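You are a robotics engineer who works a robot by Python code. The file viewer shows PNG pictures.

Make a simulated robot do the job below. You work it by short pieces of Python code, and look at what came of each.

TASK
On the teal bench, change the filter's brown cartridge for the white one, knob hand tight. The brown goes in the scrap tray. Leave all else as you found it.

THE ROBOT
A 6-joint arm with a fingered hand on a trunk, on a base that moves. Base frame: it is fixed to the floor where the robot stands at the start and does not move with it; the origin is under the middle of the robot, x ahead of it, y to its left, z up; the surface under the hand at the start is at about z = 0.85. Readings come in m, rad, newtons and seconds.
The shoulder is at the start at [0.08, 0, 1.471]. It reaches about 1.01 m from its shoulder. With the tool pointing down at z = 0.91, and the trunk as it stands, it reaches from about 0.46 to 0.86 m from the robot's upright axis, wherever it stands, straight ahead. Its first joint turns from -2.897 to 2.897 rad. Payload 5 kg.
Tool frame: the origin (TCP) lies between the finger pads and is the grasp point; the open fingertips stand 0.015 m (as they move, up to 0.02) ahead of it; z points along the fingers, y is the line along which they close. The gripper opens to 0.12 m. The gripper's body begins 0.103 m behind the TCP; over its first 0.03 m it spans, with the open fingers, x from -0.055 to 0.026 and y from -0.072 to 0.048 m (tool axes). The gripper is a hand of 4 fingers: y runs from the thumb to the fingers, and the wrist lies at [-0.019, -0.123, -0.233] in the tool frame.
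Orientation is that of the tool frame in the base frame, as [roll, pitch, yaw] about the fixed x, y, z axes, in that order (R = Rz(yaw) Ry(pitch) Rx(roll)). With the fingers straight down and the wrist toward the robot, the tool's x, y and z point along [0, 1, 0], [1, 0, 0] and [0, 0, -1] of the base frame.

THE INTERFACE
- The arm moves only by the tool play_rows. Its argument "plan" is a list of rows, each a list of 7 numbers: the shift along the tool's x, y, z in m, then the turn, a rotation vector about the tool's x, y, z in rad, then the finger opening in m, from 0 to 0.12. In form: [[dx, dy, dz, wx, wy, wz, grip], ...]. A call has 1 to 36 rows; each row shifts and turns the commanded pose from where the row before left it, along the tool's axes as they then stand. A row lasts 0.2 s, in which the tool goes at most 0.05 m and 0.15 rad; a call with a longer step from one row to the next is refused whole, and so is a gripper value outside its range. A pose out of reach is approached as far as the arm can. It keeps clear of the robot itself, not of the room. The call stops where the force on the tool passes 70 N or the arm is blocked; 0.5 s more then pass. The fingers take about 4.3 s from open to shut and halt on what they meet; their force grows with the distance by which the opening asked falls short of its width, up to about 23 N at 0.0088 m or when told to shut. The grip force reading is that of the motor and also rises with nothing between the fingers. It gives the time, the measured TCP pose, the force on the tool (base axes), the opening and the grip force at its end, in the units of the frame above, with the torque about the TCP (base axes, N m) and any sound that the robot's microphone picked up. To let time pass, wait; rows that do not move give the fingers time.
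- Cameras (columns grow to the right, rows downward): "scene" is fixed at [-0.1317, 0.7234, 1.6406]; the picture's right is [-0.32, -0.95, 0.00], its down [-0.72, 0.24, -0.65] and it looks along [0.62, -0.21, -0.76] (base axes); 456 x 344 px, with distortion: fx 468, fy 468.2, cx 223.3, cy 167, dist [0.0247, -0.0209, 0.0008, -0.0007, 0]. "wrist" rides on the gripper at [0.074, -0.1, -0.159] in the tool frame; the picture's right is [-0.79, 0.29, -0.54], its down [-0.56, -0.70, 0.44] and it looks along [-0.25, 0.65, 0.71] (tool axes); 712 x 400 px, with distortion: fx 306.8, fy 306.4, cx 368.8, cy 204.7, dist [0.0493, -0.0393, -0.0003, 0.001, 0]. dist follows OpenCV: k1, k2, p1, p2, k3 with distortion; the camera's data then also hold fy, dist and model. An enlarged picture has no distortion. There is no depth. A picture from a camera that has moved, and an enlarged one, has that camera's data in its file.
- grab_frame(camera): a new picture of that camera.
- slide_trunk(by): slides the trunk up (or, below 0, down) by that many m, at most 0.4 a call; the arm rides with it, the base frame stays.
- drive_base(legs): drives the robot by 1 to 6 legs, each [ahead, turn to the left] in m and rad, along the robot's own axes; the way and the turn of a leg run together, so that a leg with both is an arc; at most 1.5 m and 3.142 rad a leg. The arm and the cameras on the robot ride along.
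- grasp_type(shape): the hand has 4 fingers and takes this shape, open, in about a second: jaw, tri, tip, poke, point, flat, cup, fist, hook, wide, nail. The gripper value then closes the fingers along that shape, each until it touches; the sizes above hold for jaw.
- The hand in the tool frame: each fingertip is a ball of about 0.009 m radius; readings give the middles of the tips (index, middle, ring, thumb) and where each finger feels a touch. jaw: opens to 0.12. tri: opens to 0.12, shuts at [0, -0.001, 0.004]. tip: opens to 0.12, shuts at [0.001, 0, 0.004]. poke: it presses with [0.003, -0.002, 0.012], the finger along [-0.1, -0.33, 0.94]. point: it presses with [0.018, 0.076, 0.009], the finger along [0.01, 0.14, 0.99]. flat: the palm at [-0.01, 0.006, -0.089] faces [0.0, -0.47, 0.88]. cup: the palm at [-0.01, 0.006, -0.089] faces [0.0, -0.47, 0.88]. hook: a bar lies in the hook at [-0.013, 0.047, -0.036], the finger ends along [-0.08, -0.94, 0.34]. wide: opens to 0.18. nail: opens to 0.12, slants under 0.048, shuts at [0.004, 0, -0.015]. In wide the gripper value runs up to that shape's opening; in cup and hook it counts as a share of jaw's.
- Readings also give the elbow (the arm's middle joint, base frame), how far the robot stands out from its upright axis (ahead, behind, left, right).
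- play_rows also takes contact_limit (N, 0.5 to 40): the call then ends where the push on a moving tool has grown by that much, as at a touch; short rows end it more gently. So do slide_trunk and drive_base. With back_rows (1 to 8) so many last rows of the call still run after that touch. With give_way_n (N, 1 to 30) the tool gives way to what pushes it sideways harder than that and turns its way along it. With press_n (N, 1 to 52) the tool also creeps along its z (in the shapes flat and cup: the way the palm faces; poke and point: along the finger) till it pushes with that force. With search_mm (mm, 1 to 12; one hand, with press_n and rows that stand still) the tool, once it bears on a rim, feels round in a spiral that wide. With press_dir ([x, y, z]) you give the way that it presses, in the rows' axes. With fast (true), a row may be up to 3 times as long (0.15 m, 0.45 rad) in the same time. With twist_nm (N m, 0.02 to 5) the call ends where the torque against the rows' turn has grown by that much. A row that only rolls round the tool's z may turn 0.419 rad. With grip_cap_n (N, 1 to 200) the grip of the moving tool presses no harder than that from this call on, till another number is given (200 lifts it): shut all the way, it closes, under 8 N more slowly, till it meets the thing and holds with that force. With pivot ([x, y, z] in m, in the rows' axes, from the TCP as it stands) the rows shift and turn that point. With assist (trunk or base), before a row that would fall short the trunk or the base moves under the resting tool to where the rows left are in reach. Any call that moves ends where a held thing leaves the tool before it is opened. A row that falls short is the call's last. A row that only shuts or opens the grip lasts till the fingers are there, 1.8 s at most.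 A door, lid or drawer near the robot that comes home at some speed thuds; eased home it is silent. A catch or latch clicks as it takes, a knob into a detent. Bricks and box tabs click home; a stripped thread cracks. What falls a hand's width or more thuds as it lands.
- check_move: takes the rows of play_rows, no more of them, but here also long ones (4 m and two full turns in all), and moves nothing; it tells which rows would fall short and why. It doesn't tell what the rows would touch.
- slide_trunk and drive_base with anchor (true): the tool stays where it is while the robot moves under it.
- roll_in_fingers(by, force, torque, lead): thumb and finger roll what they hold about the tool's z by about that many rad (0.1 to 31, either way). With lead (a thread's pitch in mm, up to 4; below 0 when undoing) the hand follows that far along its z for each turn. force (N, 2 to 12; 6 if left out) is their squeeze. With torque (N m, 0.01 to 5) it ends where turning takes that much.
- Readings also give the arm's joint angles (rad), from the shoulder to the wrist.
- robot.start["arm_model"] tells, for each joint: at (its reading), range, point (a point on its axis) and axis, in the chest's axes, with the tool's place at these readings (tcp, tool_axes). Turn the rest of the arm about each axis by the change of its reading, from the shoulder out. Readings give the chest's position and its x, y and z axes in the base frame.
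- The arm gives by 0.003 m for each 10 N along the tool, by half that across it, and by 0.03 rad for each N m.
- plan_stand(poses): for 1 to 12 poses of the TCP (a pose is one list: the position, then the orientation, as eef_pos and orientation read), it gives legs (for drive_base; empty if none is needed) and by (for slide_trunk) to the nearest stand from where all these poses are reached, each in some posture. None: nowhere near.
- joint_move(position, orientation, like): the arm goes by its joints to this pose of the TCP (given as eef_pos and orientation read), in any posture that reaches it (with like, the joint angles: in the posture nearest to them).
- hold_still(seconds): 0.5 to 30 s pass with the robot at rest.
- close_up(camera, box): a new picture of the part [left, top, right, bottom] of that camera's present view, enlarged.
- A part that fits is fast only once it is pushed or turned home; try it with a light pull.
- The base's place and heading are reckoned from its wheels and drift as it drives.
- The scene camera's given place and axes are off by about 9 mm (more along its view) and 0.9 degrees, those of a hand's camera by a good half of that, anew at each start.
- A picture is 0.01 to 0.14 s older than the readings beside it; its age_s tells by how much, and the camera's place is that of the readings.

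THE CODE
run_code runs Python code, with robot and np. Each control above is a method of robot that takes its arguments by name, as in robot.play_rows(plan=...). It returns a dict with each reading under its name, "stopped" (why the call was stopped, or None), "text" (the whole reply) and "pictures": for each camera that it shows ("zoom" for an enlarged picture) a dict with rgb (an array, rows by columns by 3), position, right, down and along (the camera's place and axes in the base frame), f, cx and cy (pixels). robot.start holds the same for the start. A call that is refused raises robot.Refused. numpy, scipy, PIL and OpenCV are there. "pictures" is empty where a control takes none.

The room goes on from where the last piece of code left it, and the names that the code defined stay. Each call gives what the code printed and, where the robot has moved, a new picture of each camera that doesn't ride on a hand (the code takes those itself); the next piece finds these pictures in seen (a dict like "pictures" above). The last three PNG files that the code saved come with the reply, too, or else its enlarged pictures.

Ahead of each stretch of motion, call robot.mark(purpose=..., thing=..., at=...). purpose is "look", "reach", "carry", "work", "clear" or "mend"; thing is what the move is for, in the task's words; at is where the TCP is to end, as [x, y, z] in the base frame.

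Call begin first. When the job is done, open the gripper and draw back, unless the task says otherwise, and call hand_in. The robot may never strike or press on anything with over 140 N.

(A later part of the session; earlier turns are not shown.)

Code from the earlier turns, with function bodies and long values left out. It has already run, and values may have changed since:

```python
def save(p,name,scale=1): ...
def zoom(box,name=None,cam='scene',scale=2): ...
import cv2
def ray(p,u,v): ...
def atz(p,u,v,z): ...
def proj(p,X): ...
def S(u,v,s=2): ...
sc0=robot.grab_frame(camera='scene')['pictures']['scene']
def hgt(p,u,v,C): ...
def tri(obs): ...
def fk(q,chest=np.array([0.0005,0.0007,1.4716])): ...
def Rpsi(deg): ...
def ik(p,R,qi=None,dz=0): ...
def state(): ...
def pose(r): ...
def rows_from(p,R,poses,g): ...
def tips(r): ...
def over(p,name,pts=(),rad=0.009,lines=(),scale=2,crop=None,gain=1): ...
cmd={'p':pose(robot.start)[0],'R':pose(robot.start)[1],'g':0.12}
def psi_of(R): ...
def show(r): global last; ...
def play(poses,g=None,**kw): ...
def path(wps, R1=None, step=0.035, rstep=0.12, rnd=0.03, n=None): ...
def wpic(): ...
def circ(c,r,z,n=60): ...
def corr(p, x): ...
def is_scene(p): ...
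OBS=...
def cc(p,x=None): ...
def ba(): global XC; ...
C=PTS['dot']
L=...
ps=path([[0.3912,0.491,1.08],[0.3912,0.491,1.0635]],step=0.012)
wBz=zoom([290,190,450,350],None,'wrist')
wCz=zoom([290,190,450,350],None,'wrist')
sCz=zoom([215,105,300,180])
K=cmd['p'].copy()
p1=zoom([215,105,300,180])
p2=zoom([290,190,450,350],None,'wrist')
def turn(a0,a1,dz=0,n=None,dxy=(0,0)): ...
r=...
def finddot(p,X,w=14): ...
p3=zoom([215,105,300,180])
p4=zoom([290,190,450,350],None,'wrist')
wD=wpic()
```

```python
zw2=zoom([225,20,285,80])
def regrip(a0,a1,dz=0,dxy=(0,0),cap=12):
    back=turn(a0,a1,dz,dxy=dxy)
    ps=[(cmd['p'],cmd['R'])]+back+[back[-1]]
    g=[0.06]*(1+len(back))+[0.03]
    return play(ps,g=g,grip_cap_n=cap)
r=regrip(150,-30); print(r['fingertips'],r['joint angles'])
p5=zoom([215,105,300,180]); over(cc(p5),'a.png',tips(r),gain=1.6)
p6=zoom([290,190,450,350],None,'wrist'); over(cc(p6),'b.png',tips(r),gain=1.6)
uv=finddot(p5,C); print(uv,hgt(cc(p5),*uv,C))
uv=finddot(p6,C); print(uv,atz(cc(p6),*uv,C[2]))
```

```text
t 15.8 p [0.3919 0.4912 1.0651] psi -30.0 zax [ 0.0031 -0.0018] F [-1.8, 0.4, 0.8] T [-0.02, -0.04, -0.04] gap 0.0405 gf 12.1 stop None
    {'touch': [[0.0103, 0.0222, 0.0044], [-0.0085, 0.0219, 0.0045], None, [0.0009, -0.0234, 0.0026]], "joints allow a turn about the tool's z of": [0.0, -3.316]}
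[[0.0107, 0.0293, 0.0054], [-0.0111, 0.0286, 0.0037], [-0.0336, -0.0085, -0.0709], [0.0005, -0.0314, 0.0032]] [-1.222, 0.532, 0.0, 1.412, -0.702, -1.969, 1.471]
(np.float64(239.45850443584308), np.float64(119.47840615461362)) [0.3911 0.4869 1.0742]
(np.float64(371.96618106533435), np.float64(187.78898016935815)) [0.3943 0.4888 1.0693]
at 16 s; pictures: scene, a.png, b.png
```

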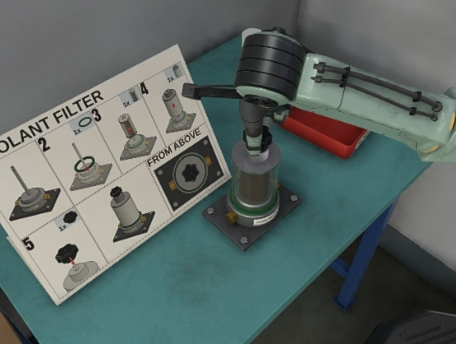

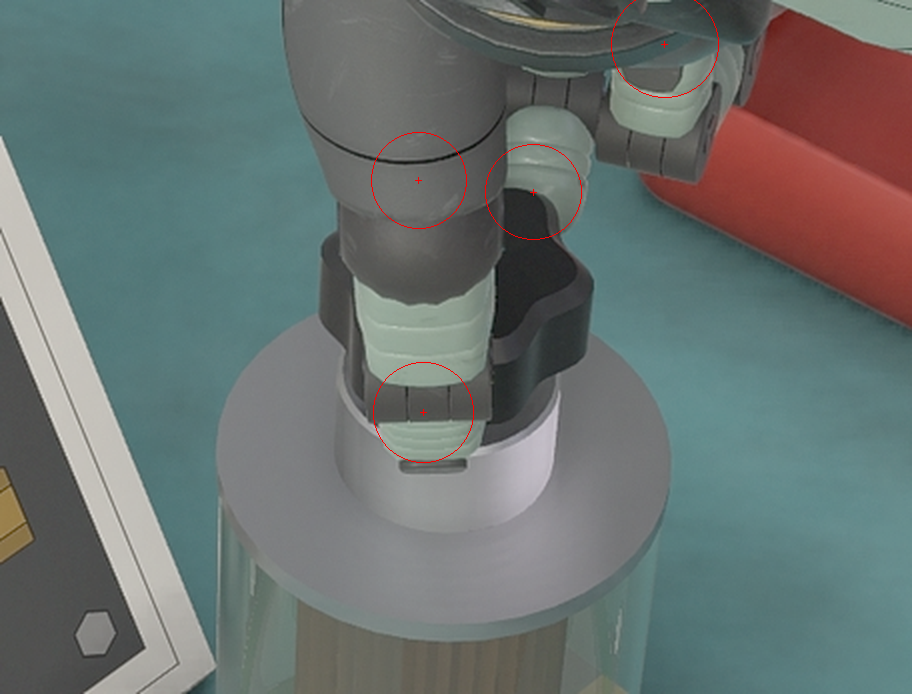

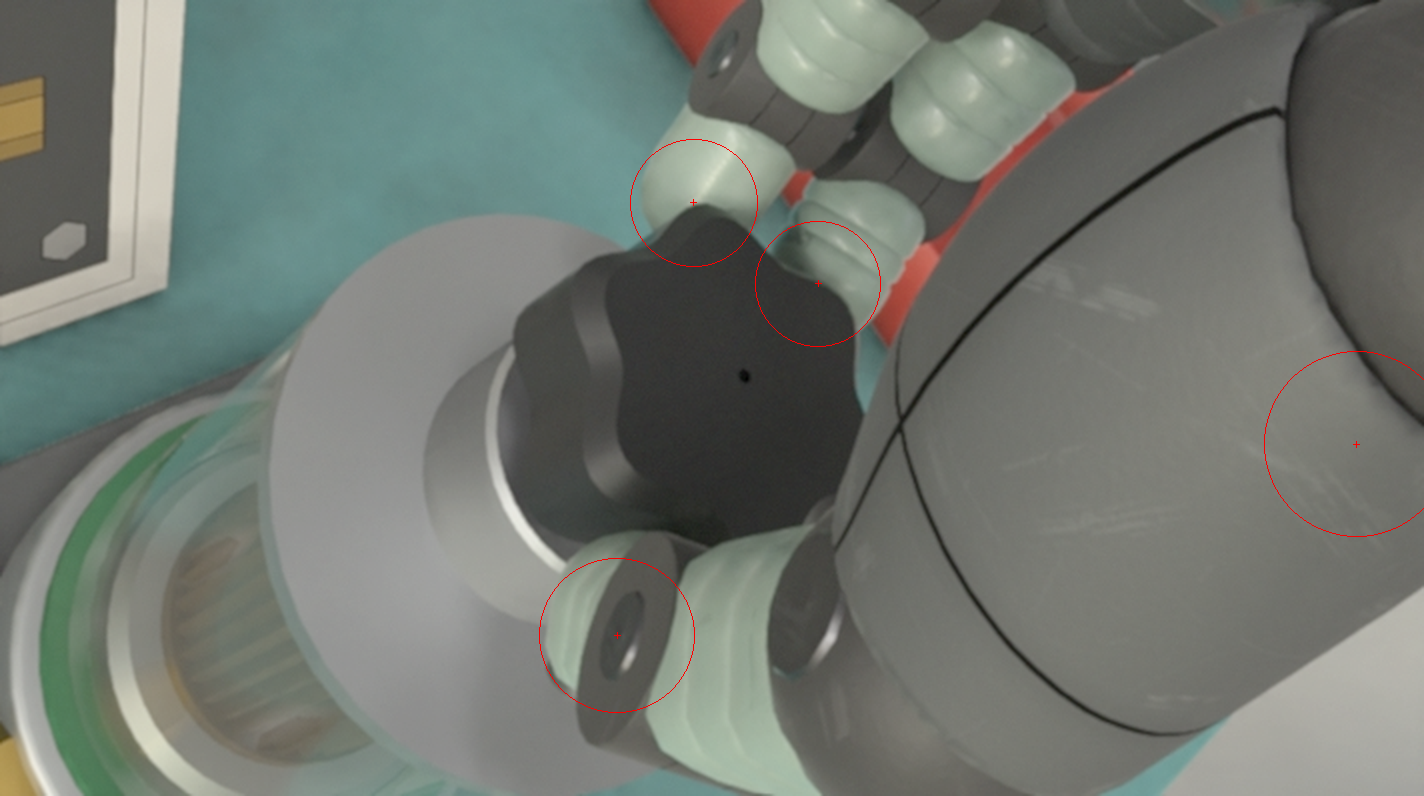

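```python
def stroke(a0,a1,dz,**kw):
    ps=turn(a0,a1,dz); return play(ps+[ps[-1]]*2,**kw)
def wlook(name='b.png'):
    p=zoom([290,190,450,350],None,'wrist'); over(cc(p),name,gain=1.6)
    a=cv2.GaussianBlur(np.asarray(p['rgb']).astype(np.float32).mean(2),(0,0),1.2); w=18
    u0,v0=370-w,188-w; sub=a[v0:v0+2*w+1,u0:u0+2*w+1]; m=np.median(sub); d=np.clip(m-sub-(m-sub.min())*0.5,0,None)
    yy,xx=np.mgrid[:d.shape[0],:d.shape[1]]; print('dot',round(u0+(d*xx).sum()/d.sum(),1),round(v0+(d*yy).sum()/d.sum(),1),'cmd',cmd['p'])
    return p
r=stroke(-30,150,0.0019); turned=155+180
p7=wlook()
```

```text
t 18.6 p [0.3924 0.4906 1.0662] psi 150.2 zax [-0.0071  0.0029] F [2.7, 0.1, -4.3] T [0.01, -0.01, -0.02] gap 0.0404 gf 12.0 stop None
    {'mean force': [3.09, -0.07, -2.87], 'touch': [[0.0102, 0.0219, 0.0048], [-0.0087, 0.022, 0.004], None, [0.0014, -0.0237, 0.0033]], "joints allow a turn about the tool's z of": [3.142, -0.175]}
dot 369.0 190.8 cmd [0.3912 0.491  1.066 ]
at 19 s; pictures: scene, b.png
```

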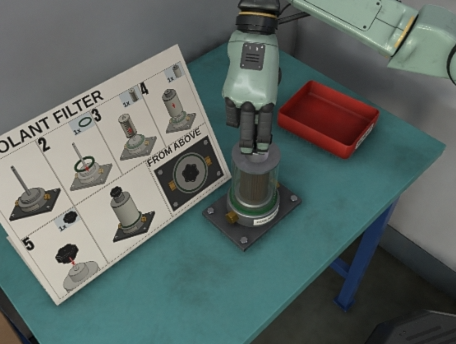

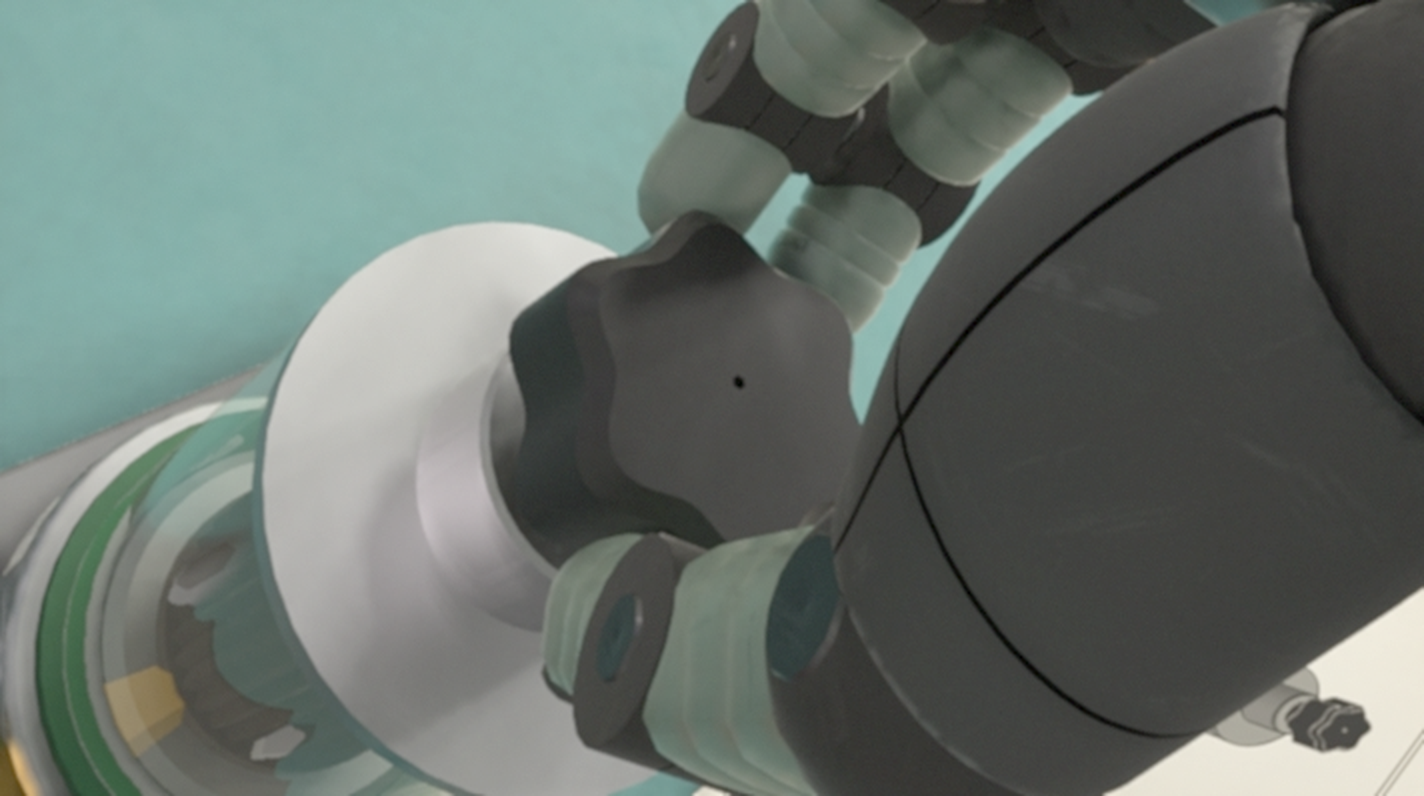

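```python
for i in range(3):
    r=regrip(150,-30,dz=-0.0011)
    if r['stopped']: break
    r=stroke(-30,150,0.0019); turned+=180
    p7=wlook(); print('turned',turned)
    if r['stopped'] or r['mean force'][2]>-1.6: break
```

```text
t 24.3 p [0.3913 0.4899 1.0644] psi -29.9 zax [ 0.0045 -0.0014] F [-1.6, 0.7, 0.5] T [-0.05, -0.03, 0.0] gap 0.0393 gf 12.0 stop None
    {'touch': [[0.0104, 0.0223, 0.0052], [-0.0093, 0.0225, 0.0034], None, [0.0022, -0.0226, 0.0048]], "joints allow a turn about the tool's z of": [0.0, -3.316]}
t 27.1 p [0.3921 0.492  1.0666] psi 150.1 zax [-0.0041  0.0001] F [3.6, 1.3, -3.7] T [0.04, 0.02, -0.03] gap 0.0387 gf 11.9 stop None
    {'mean force': [2.98, 0.2, -2.56], 'touch': [[0.0103, 0.0218, 0.0057], [-0.0086, 0.0213, 0.0051], None, [0.0012, -0.0246, 0.0034]], "joints allow a turn about the tool's z of": [3.142, -0.175]}
dot 367.5 191.1 cmd [0.3912 0.491  1.0668]
turned 515
t 32.9 p [0.3928 0.4905 1.0654] psi -29.8 zax [-0.0032 -0.0004] F [0.1, 1.1, 0.0] T [0.0, 0.0, 0.04] gap 0.0406 gf 12.0 stop None
    {'touch': [[0.01, 0.0208, 0.0047], [-0.0081, 0.021, 0.0042], None, [0.0012, -0.0236, 0.0029]], "joints allow a turn about the tool's z of": [0.0, -3.316]}
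t 36.2 p [0.3926 0.491  1.0675] psi 149.8 zax [ 0.0014 -0.0008] F [0.7, 1.3, -2.4] T [0.06, 0.02, -0.02] gap 0.0393 gf 11.8 stop None
    {'mean force': [-0.29, -0.59, -0.6], 'touch': [[0.0097, 0.0208, 0.0058], [-0.0087, 0.0212, 0.005], None, [0.0012, -0.0245, 0.0026]], "joints allow a turn about the tool's z of": [3.142, -0.175]}
dot 370.8 192.4 cmd [0.3912 0.491  1.0676]
turned 695
at 36 s; pictures: scene, b.png
```

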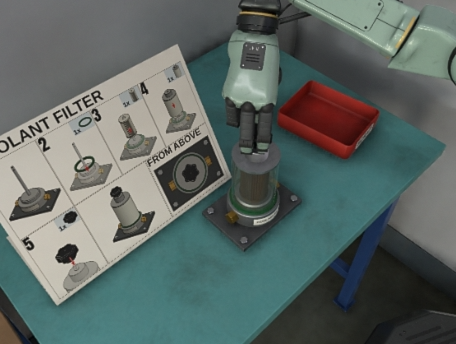

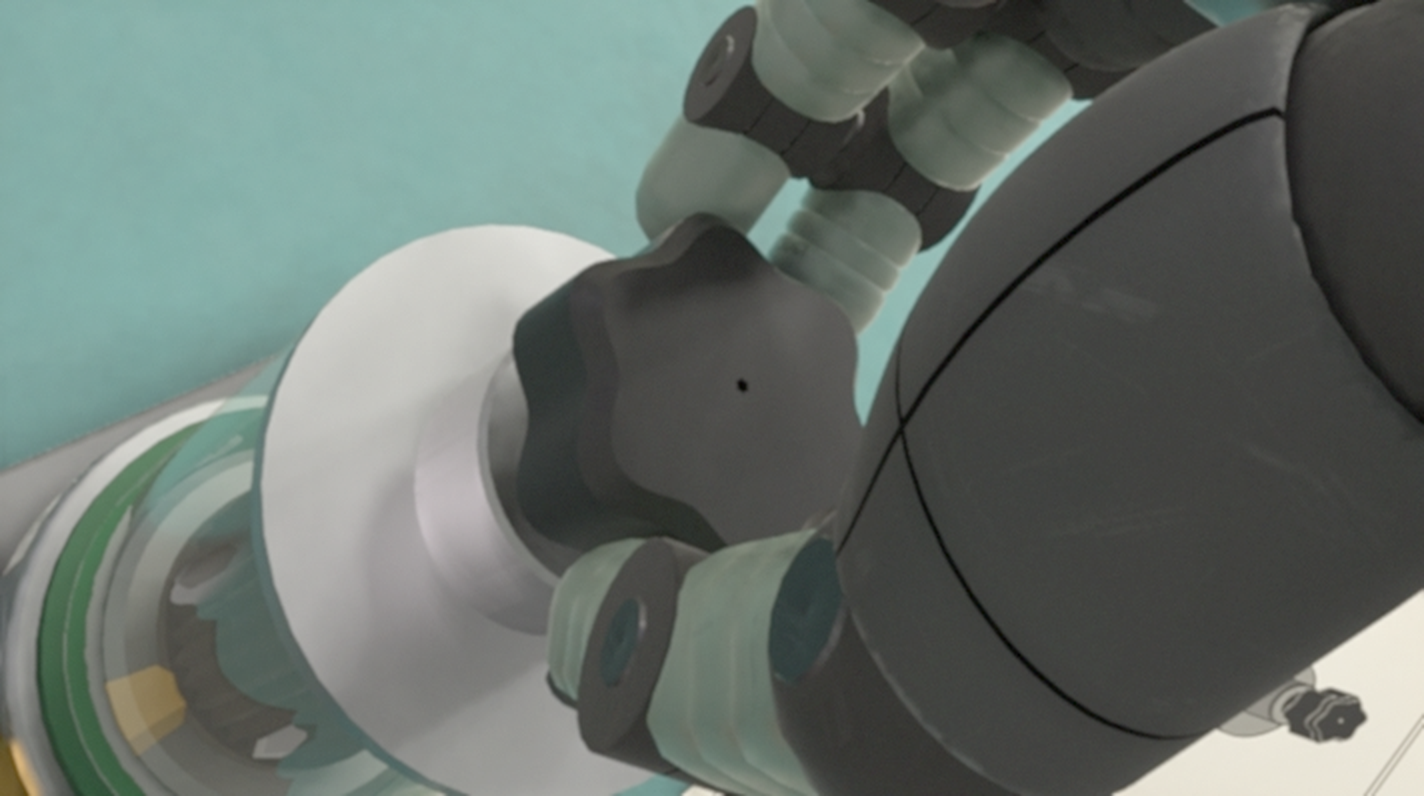

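```python
KFREE=cmd['p'].copy(); p_free=p7
KS=np.array([0.365,0.30,0.875])
print(ik(KS,Rpsi(90),None,0.07))
robot.mark(purpose='carry',thing='knob',at=KS.tolist())
r=play([(KFREE+[0,0,d],Rpsi(150)) for d in (0.004,0.009,0.014)],contact_limit=5)
if not r['stopped'] and r['ft_force'][2]>-3.5:
    ps=path([KFREE+[0,0,0.04],[0.368,0.33,1.075],[0.365,0.30,0.97],[0.365,0.30,0.89]],Rpsi(90),rnd=0.05)
    print(robot.check_move(plan=rows_from(cmd['p'],cmd['R'],ps,0.03))['text'])
    r=play(ps)
p8=wlook('a.png'); s9=zoom([228,120,288,170],'b.png')
u,v=proj(cc(sc0),cmd['p'])[0]; s10=zoom([int(u-40),int(v-30),int(u+40),int(v+30)],'c.png')
```

```text
(array([-0.526 , -0.0695,  0.    ,  1.6808,  0.5709, -1.2978, -1.1137]), np.float64(7.516477292605635e-09), array([[ 0.0804,  0.0004,  1.6467],
       [ 0.0804,  0.0005,  1.5417],
       [ 0.0731, -0.0038,  1.4199],
       [ 0.0894,  0.0058,  1.1329],
       [ 0.1847,  0.0611,  1.0986],
       [ 0.3844,  0.177 ,  1.1079],
       [ 0.3844,  0.2192,  1.0521]]))
t 37.2 p [0.3924 0.4911 1.07  ] psi 149.8 zax [0.0024 0.0009] F [-0.2, 0.1, 1.7] T [-0.02, 0.05, 0.04] gap 0.0394 gf 11.7 stop stopped in row 2: the force on the tool changed by as much as was asked; the commanded pose now lies on the row's line, as far along as the tool got
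    {'touch': [[0.0102, 0.0209, 0.0045], [-0.009, 0.0222, 0.0049], None, [0.0001, -0.0238, 0.0026]], "joints allow a turn about the tool's z of": [3.142, -0.175], 'stopped in row 2': "the force on the tool changed by as much as was asked; the commanded pose now lies on the row's line, as far along as the tool got"}
dot 366.7 195.6 cmd [0.3912 0.491  1.0816]
at 37 s; pictures: scene, a.png, b.png, c.png
```

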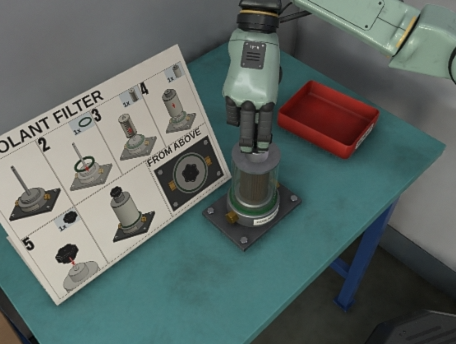

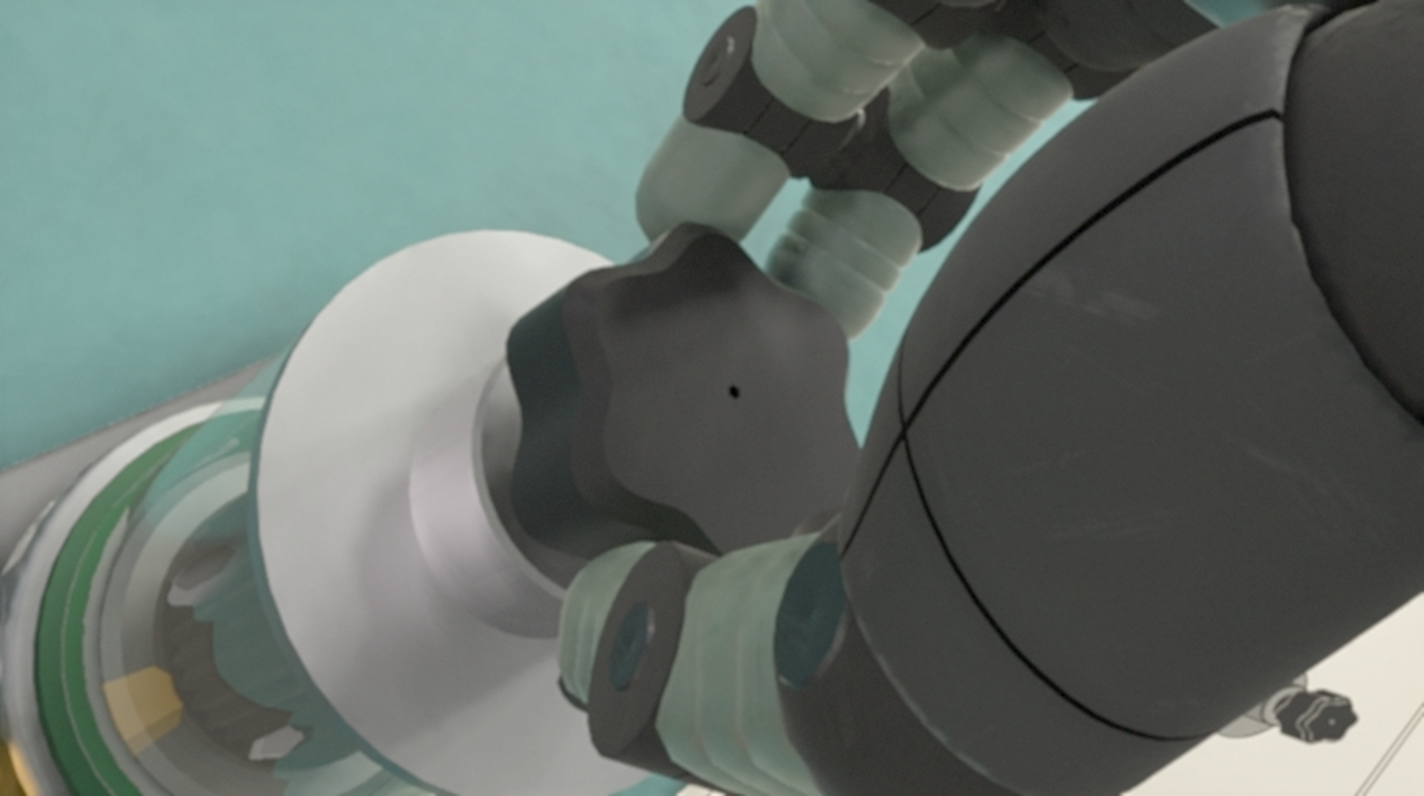

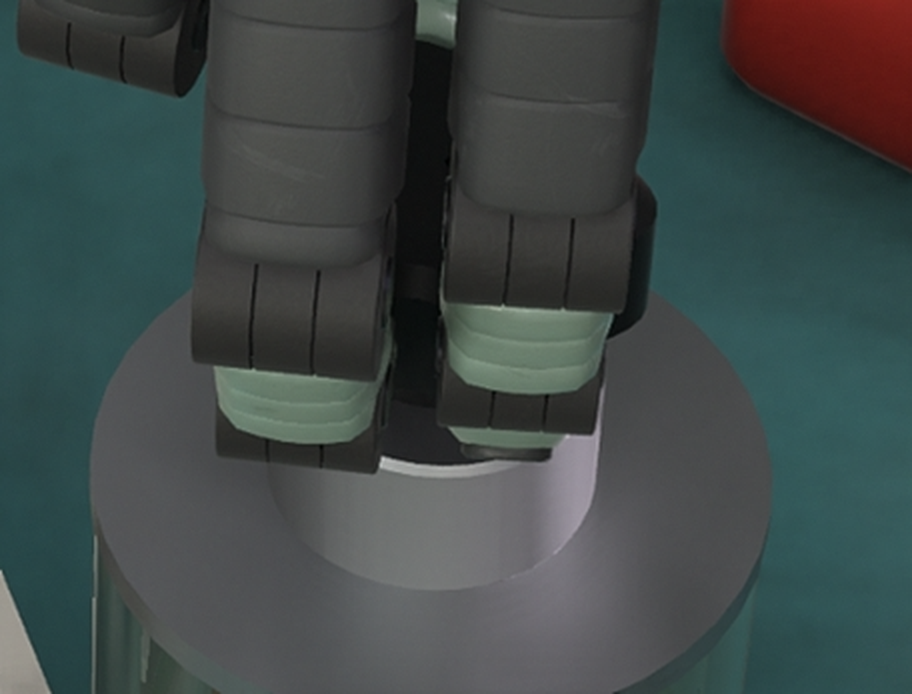

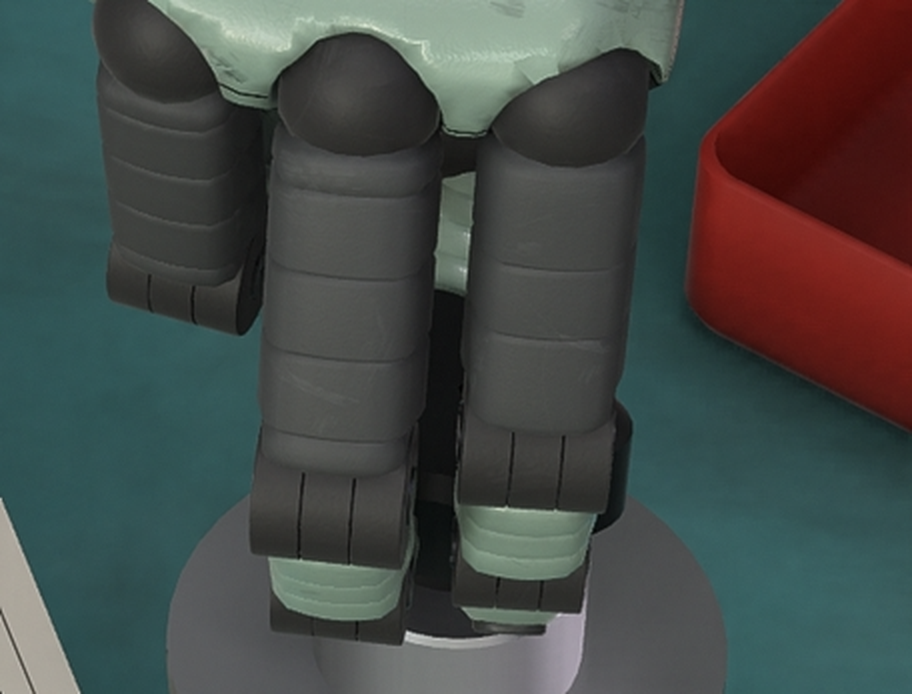

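```python
cmd['p']=np.array([K[0],K[1],1.0698])
robot.mark(purpose='work',thing='knob',at=[0.392,0.491,1.069])
r=regrip(150,-30,dz=-0.0036)
p9=wlook('a.png'); s9=zoom([228,120,288,170]); over(cc(s9),'c.png',gain=1.8)
r=stroke(-30,150,0.003); turned+=180
p10=wlook('b.png')
```

```text
t 42.6 p [0.3926 0.4902 1.0638] psi -29.8 zax [ 0.0031 -0.0018] F [0.0, -0.3, 0.4] T [0.02, 0.03, 0.03] gap 0.0409 gf 11.4 stop None
    {'touch': [[0.01, 0.0211, 0.0044], [-0.009, 0.02, 0.0045], None, [0.0008, -0.0246, 0.0035]], "joints allow a turn about the tool's z of": [0.0, -3.316]}
dot 371.8 188.6 cmd [0.3912 0.491  1.0662]
t 45.5 p [0.3928 0.4913 1.0653] psi 150.1 zax [-0.0034  0.0054] F [1.0, 4.0, -5.0] T [0.02, 0.02, -0.02] gap 0.0395 gf 12.4 stop None
    {'mean force': [1.15, 3.14, -4.45], 'touch': [[0.0101, 0.0221, 0.0054], [-0.0086, 0.0215, 0.0038], None, [0.0013, -0.0238, 0.0036]], "joints allow a turn about the tool's z of": [3.142, -0.175]}
dot 372.7 189.2 cmd [0.3912 0.491  1.0692]
at 46 s; pictures: scene, a.png, c.png, b.png
```

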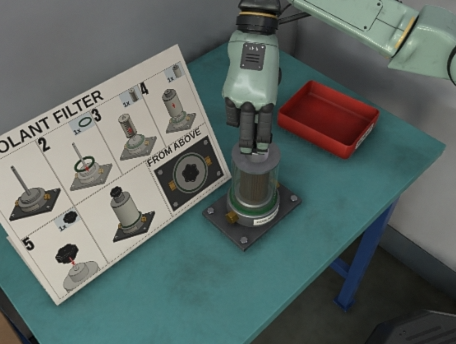

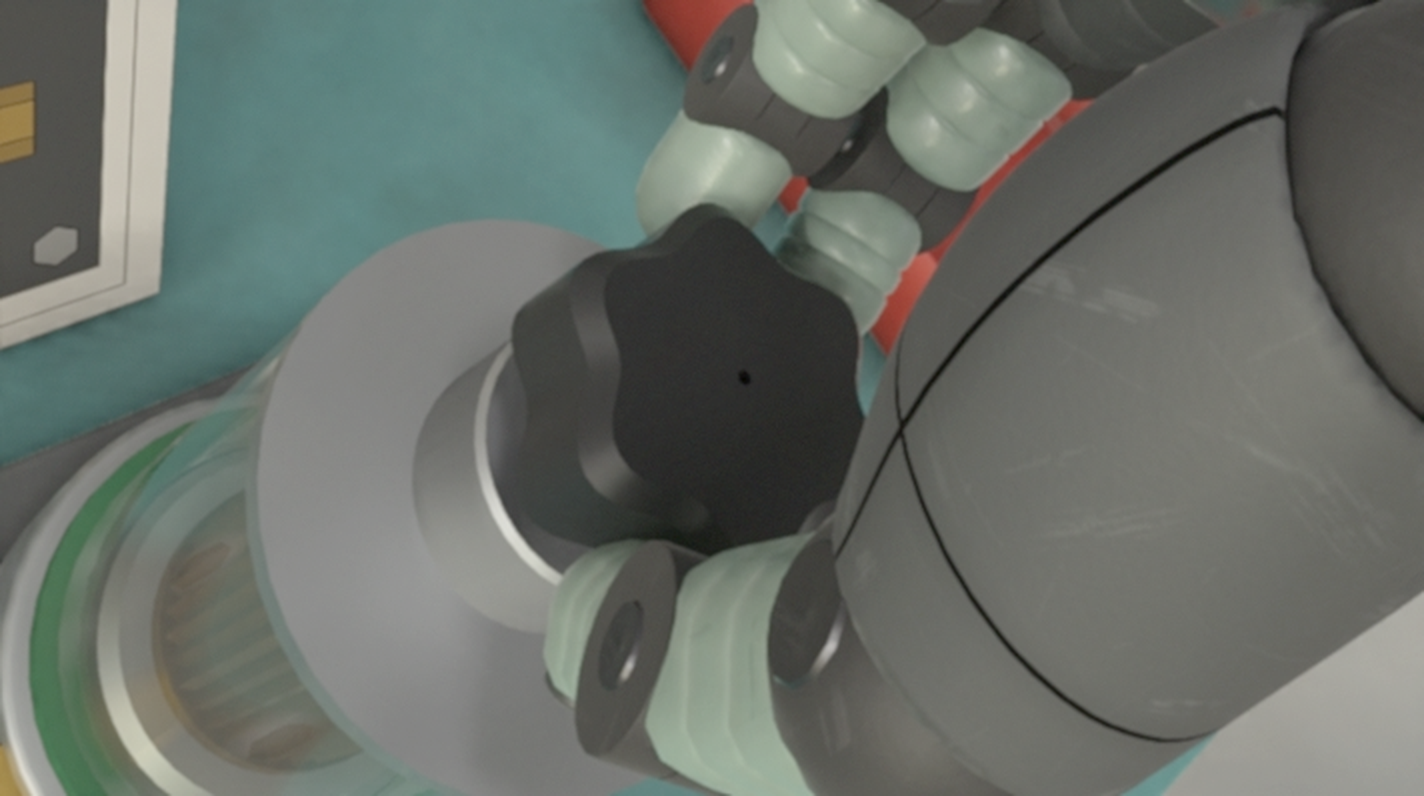

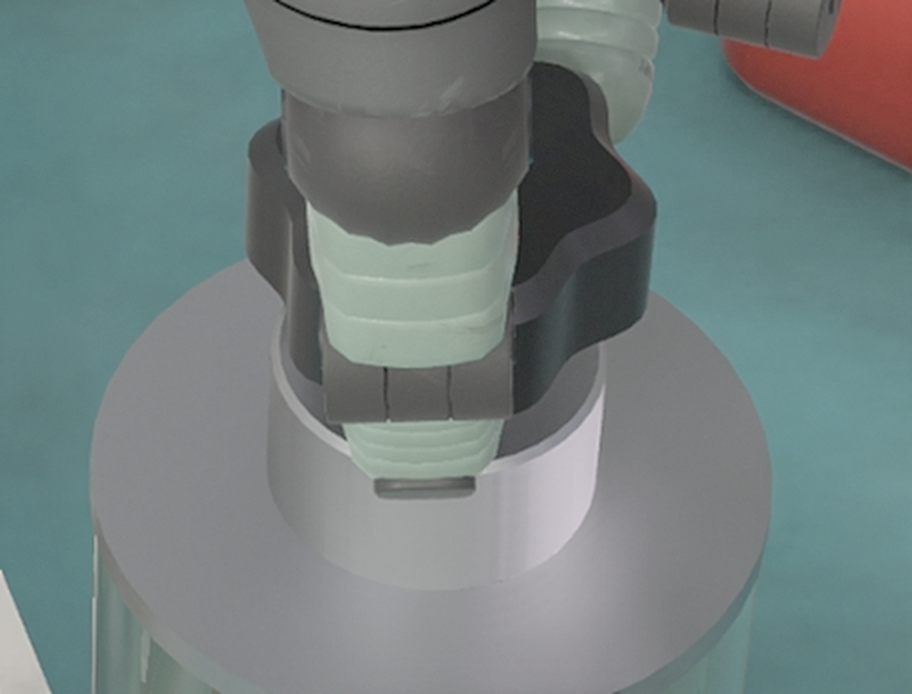

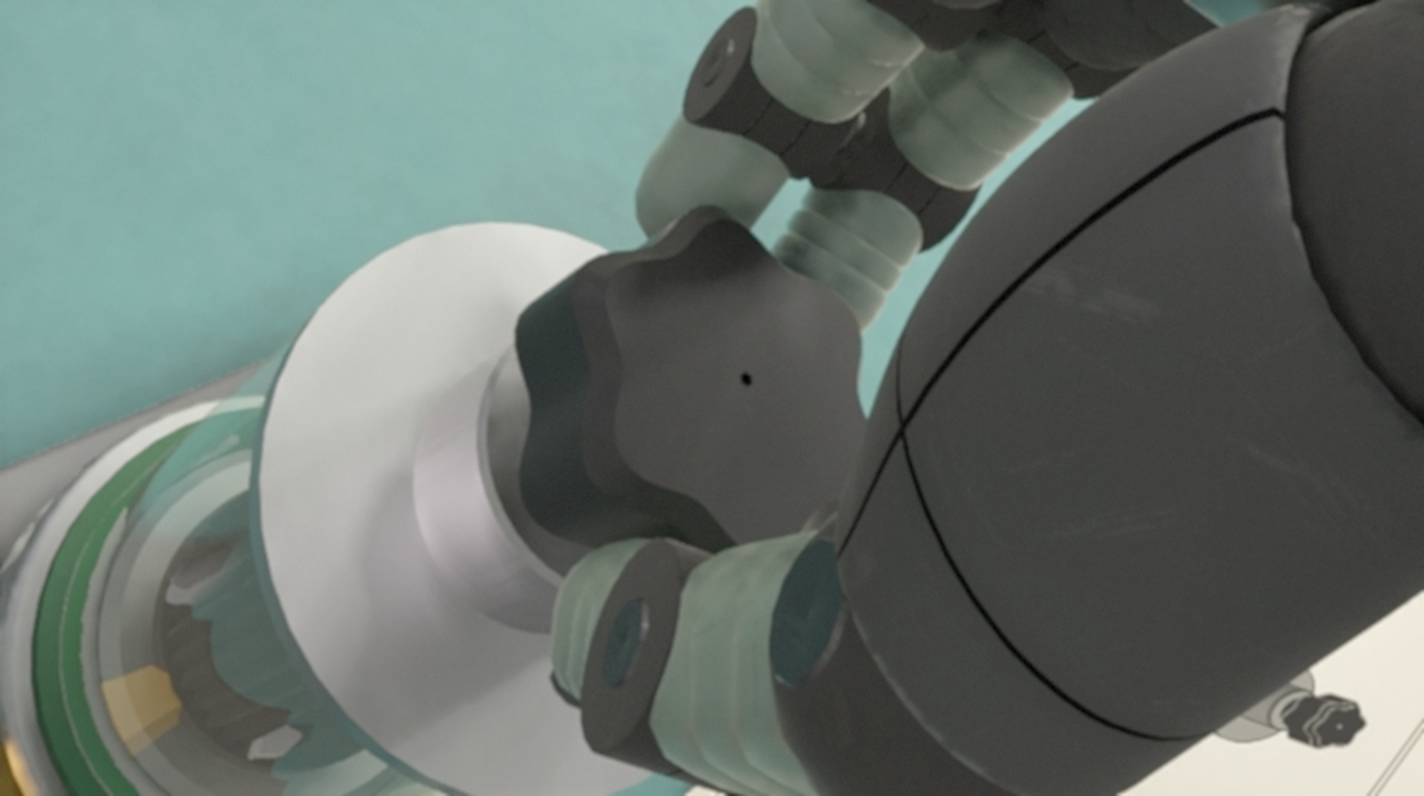

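```python
cmd['p']=cmd['p']+[0,0,-0.0022]
for i in range(4):
    r=regrip(150,-30,dz=-0.0022)
    if r['stopped']: break
    r=stroke(-30,150,0.003); turned+=180
    p7=wlook(); print('turned',turned)
    if r['stopped'] or r['mean force'][2]>-1.5: break
```

```text
t 52.9 p [0.3906 0.49   1.0662] psi -30.0 zax [ 0.0014 -0.0008] F [-0.6, -1.8, 2.2] T [-0.06, 0.0, 0.0] gap 0.0396 gf 12.0 stop None
    {'touch': [[0.01, 0.0208, 0.0047], [-0.0091, 0.0211, 0.004], None, [0.0017, -0.0244, 0.0031]], "joints allow a turn about the tool's z of": [0.0, -3.316]}
t 55.7 p [0.3924 0.4936 1.0654] psi 150.4 zax [-0.0061 -0.0034] F [4.0, 3.0, -2.3] T [0.05, -0.06, -0.02] gap 0.0389 gf 12.1 stop None
    {'mean force': [3.65, 1.7, -1.75], 'touch': [[0.0094, 0.0209, 0.0059], [-0.0098, 0.0197, 0.0038], None, [0.0012, -0.0252, 0.0027]], "joints allow a turn about the tool's z of": [3.142, -0.175]}
dot 370.4 191.2 cmd [0.3912 0.491  1.0678]
turned 1055
t 61.3 p [0.3927 0.4913 1.065 ] psi -30.1 zax [-0.0001 -0.0034] F [1.0, -0.2, -0.8] T [-0.01, -0.02, 0.01] gap 0.0398 gf 12.0 stop None
    {'touch': [[0.0092, 0.0218, 0.0054], [-0.0083, 0.0219, 0.0049], None, [0.0013, -0.0234, 0.003]], "joints allow a turn about the tool's z of": [0.0, -3.316]}
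t 64.2 p [0.3928 0.4925 1.0664] psi 150.3 zax [-0.0046 -0.0008] F [0.4, 0.8, -1.7] T [-0.02, -0.03, -0.05] gap 0.0388 gf 12.1 stop None
    {'mean force': [0.14, 0.87, -1.89], 'touch': [[0.0097, 0.0222, 0.0049], [-0.0101, 0.0207, 0.0051], None, [0.0021, -0.0241, 0.0033]], "joints allow a turn about the tool's z of": [3.142, -0.175]}
dot 374.3 189.1 cmd [0.3912 0.491  1.0686]
turned 1235
t 69.6 p [0.3922 0.4912 1.067 ] psi -29.8 zax [ 0.0004 -0.0025] F [0.3, 0.3, 0.0] T [-0.01, 0.03, -0.04] gap 0.0398 gf 12.1 stop None
    {'touch': [[0.0103, 0.0222, 0.0052], [-0.0089, 0.0216, 0.0046], None, [0.0004, -0.0241, 0.003]], "joints allow a turn about the tool's z of": [0.0, -3.316]}
t 72.4 p [0.3926 0.4913 1.0697] psi 150.3 zax [-0.0019 -0.0001] F [0.9, 2.9, -1.9] T [0.01, -0.02, -0.05] gap 0.0394 gf 12.0 stop None
    {'mean force': [0.23, 1.76, -1.77], 'touch': [[0.0094, 0.0222, 0.0054], [-0.0089, 0.0212, 0.0053], None, [0.0013, -0.0239, 0.0031]], "joints allow a turn about the tool's z of": [3.142, -0.175]}
dot 372.7 189.9 cmd [0.3912 0.491  1.0694]
turned 1415
t 77.8 p [0.3921 0.4892 1.0678] psi -29.9 zax [-0.001  -0.0029] F [-0.8, -1.4, 0.5] T [-0.02, 0.0, 0.04] gap 0.0409 gf 9.6 stop None
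    {'touch': [[0.0103, 0.0223, 0.0036], [-0.0093, 0.0216, 0.0052], None, [0.0011, -0.0245, 0.0029]], "joints allow a turn about the tool's z of": [0.0, -3.316]}
t 80.7 p [0.3915 0.4915 1.0711] psi 150.1 zax [0.002  0.0046] F [0.2, 1.0, -0.5] T [-0.01, -0.01, 0.0] gap 0.041 gf 12.1 stop None
    {'mean force': [0.03, 0.76, -0.77], 'touch': [[0.0104, 0.0221, 0.0051], [-0.0086, 0.0213, 0.0039], None, [0.0022, -0.0232, 0.0031]], "joints allow a turn about the tool's z of": [3.142, -0.175]}
dot 371.2 185.1 cmd [0.3912 0.491  1.0702]
turned 1595
at 81 s; pictures: scene, b.png
```

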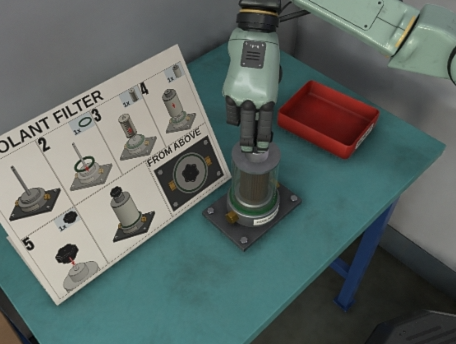

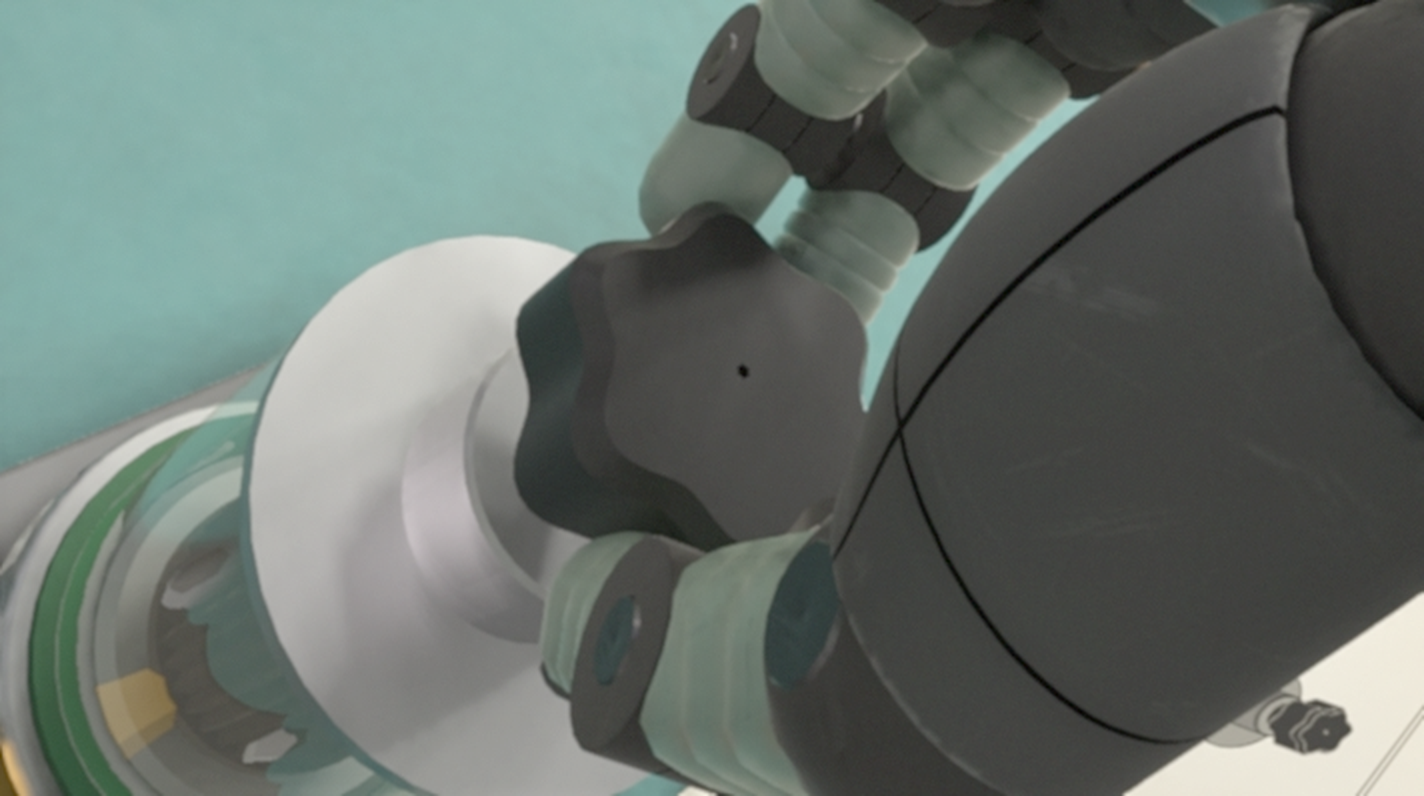

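```python
KFREE=cmd['p'].copy(); p_free=p7
robot.mark(purpose='carry',thing='knob',at=KS.tolist())
r=play([(KFREE+[0,0,d],Rpsi(150)) for d in (0.004,0.009)],contact_limit=4)
if not r['stopped'] and r['ft_force'][2]>-3:
    ps=path([KFREE+[0,0,0.035],[0.368,0.33,1.075],[0.365,0.30,0.97],[0.365,0.30,0.892]],Rpsi(90),rnd=0.05)
    print(robot.check_move(plan=rows_from(cmd['p'],cmd['R'],ps,0.03))['text'])
    r=play(ps)
p8=wlook('a.png'); s9=zoom([228,120,288,170],'b.png')
u,v=proj(cc(sc0),cmd['p'])[0]; s10=zoom([int(u-40),int(v-30),int(u+40),int(v+30)]); over(cc(s10),'c.png',gain=1.6)
```

```text
t 81.5 p [0.3927 0.4909 1.0802] psi 149.9 zax [0.0029 0.0018] F [-1.2, -0.6, -0.7] T [0.01, -0.01, 0.0] gap 0.0405 gf 11.9 stop None
    {'touch': [[0.0105, 0.0224, 0.0047], [-0.0092, 0.0209, 0.0037], None, [0.001, -0.0238, 0.003]], "joints allow a turn about the tool's z of": [3.142, 0.0]}
every row is in reach
fingertips at the last pose, as now bent (base frame): [[0.355, 0.328, 0.888], [0.378, 0.327, 0.889], [0.399, 0.295, 0.971], [0.366, 0.269, 0.89]]
t 84.8 p [0.3661 0.3001 0.8926] psi 90.1 zax [-0.002  -0.0046] F [-0.2, -0.5, -1.1] T [0.0, 0.0, 0.0] gap 0.039 gf 8.9 stop None
    {'touch': [[0.0104, 0.022, 0.0049], [-0.01, 0.021, 0.0043], None, [-0.0008, -0.0239, 0.0028]], "joints allow a turn about the tool's z of": [2.793, -1.396]}
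dot 373.5 188.6 cmd [0.365 0.3   0.892]
at 85 s; pictures: scene, a.png, b.png, c.png
```

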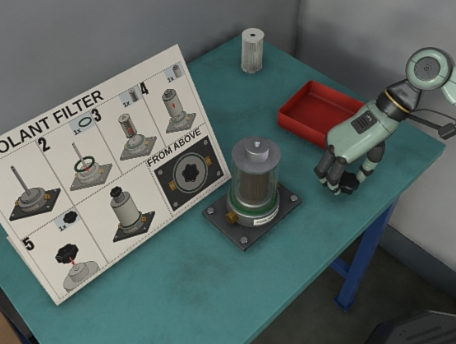

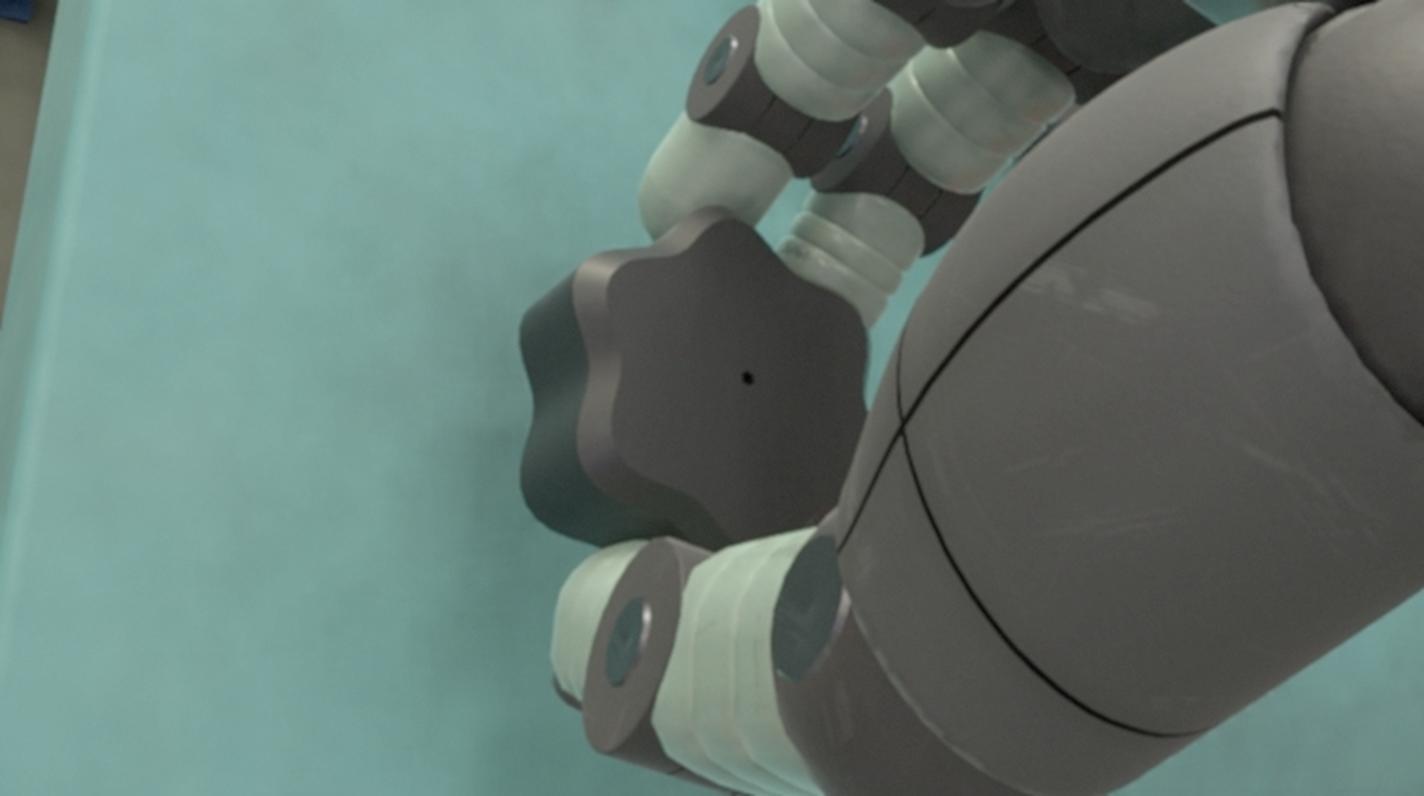

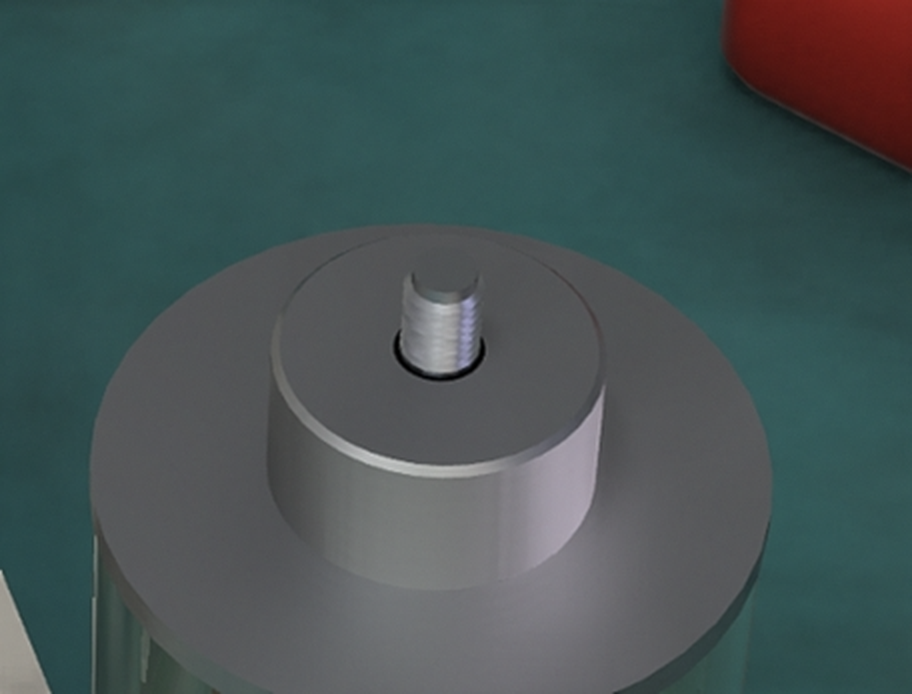

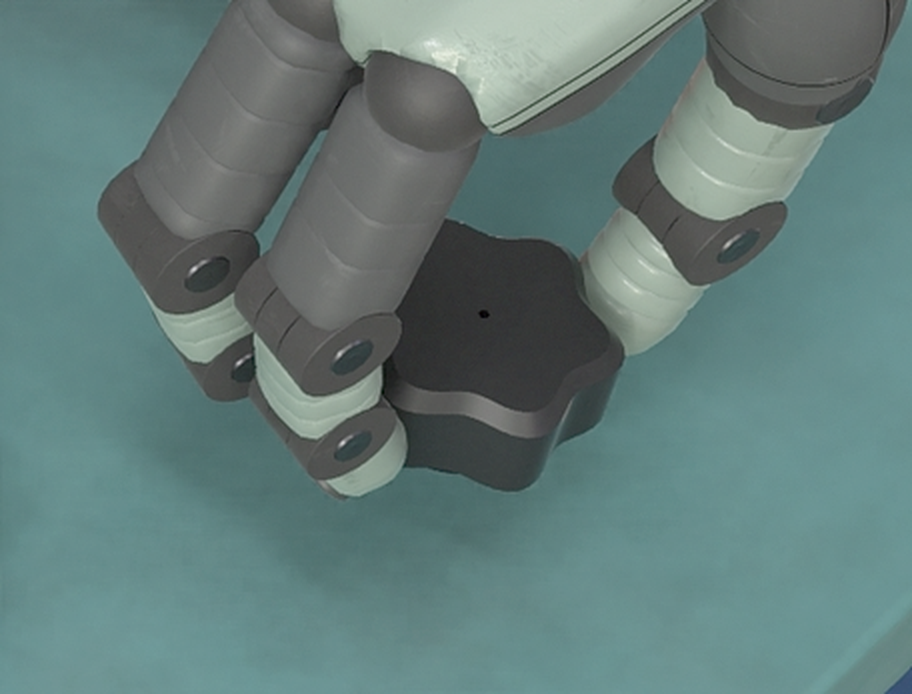

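```python
s_stud=s9
OBS['kd2']=[(s10,S(484,314),0.7),(p8,S(747.5,378),0.7)]
zw3=zoom([222,20,286,80],'c.png')
r=play([(np.array([0.365,0.30,z]),Rpsi(90)) for z in (0.886,0.881,0.878,0.876,0.874,0.872,0.870,0.868,0.866)],contact_limit=2.5)
p11=wlook('a.png'); s11=zoom([int(u-40),int(v-30),int(u+40),int(v+30)]); over(cc(s11),'b.png',gain=1.6)
```

```text
t 87.0 p [0.3653 0.2995 0.8723] psi 90.2 zax [ 0.     -0.0046] F [1.0, 0.8, 0.9] T [0.02, 0.0, 0.0] gap 0.0396 gf 10.1 stop stopped in row 8: the force on the tool changed by as much as was asked; the commanded pose now lies on the row's line, as far along as the tool got
    {'touch': [[0.01, 0.0216, 0.0049], [-0.0102, 0.0202, 0.0051], None, [0.0006, -0.0242, 0.0027]], "joints allow a turn about the tool's z of": [2.967, -1.571], 'stopped in row 8': "the force on the tool changed by as much as was asked; the commanded pose now lies on the row's line, as far along as the tool got"}
dot 372.0 188.3 cmd [0.365 0.3   0.866]
at 87 s; pictures: scene, c.png, a.png, b.png
```

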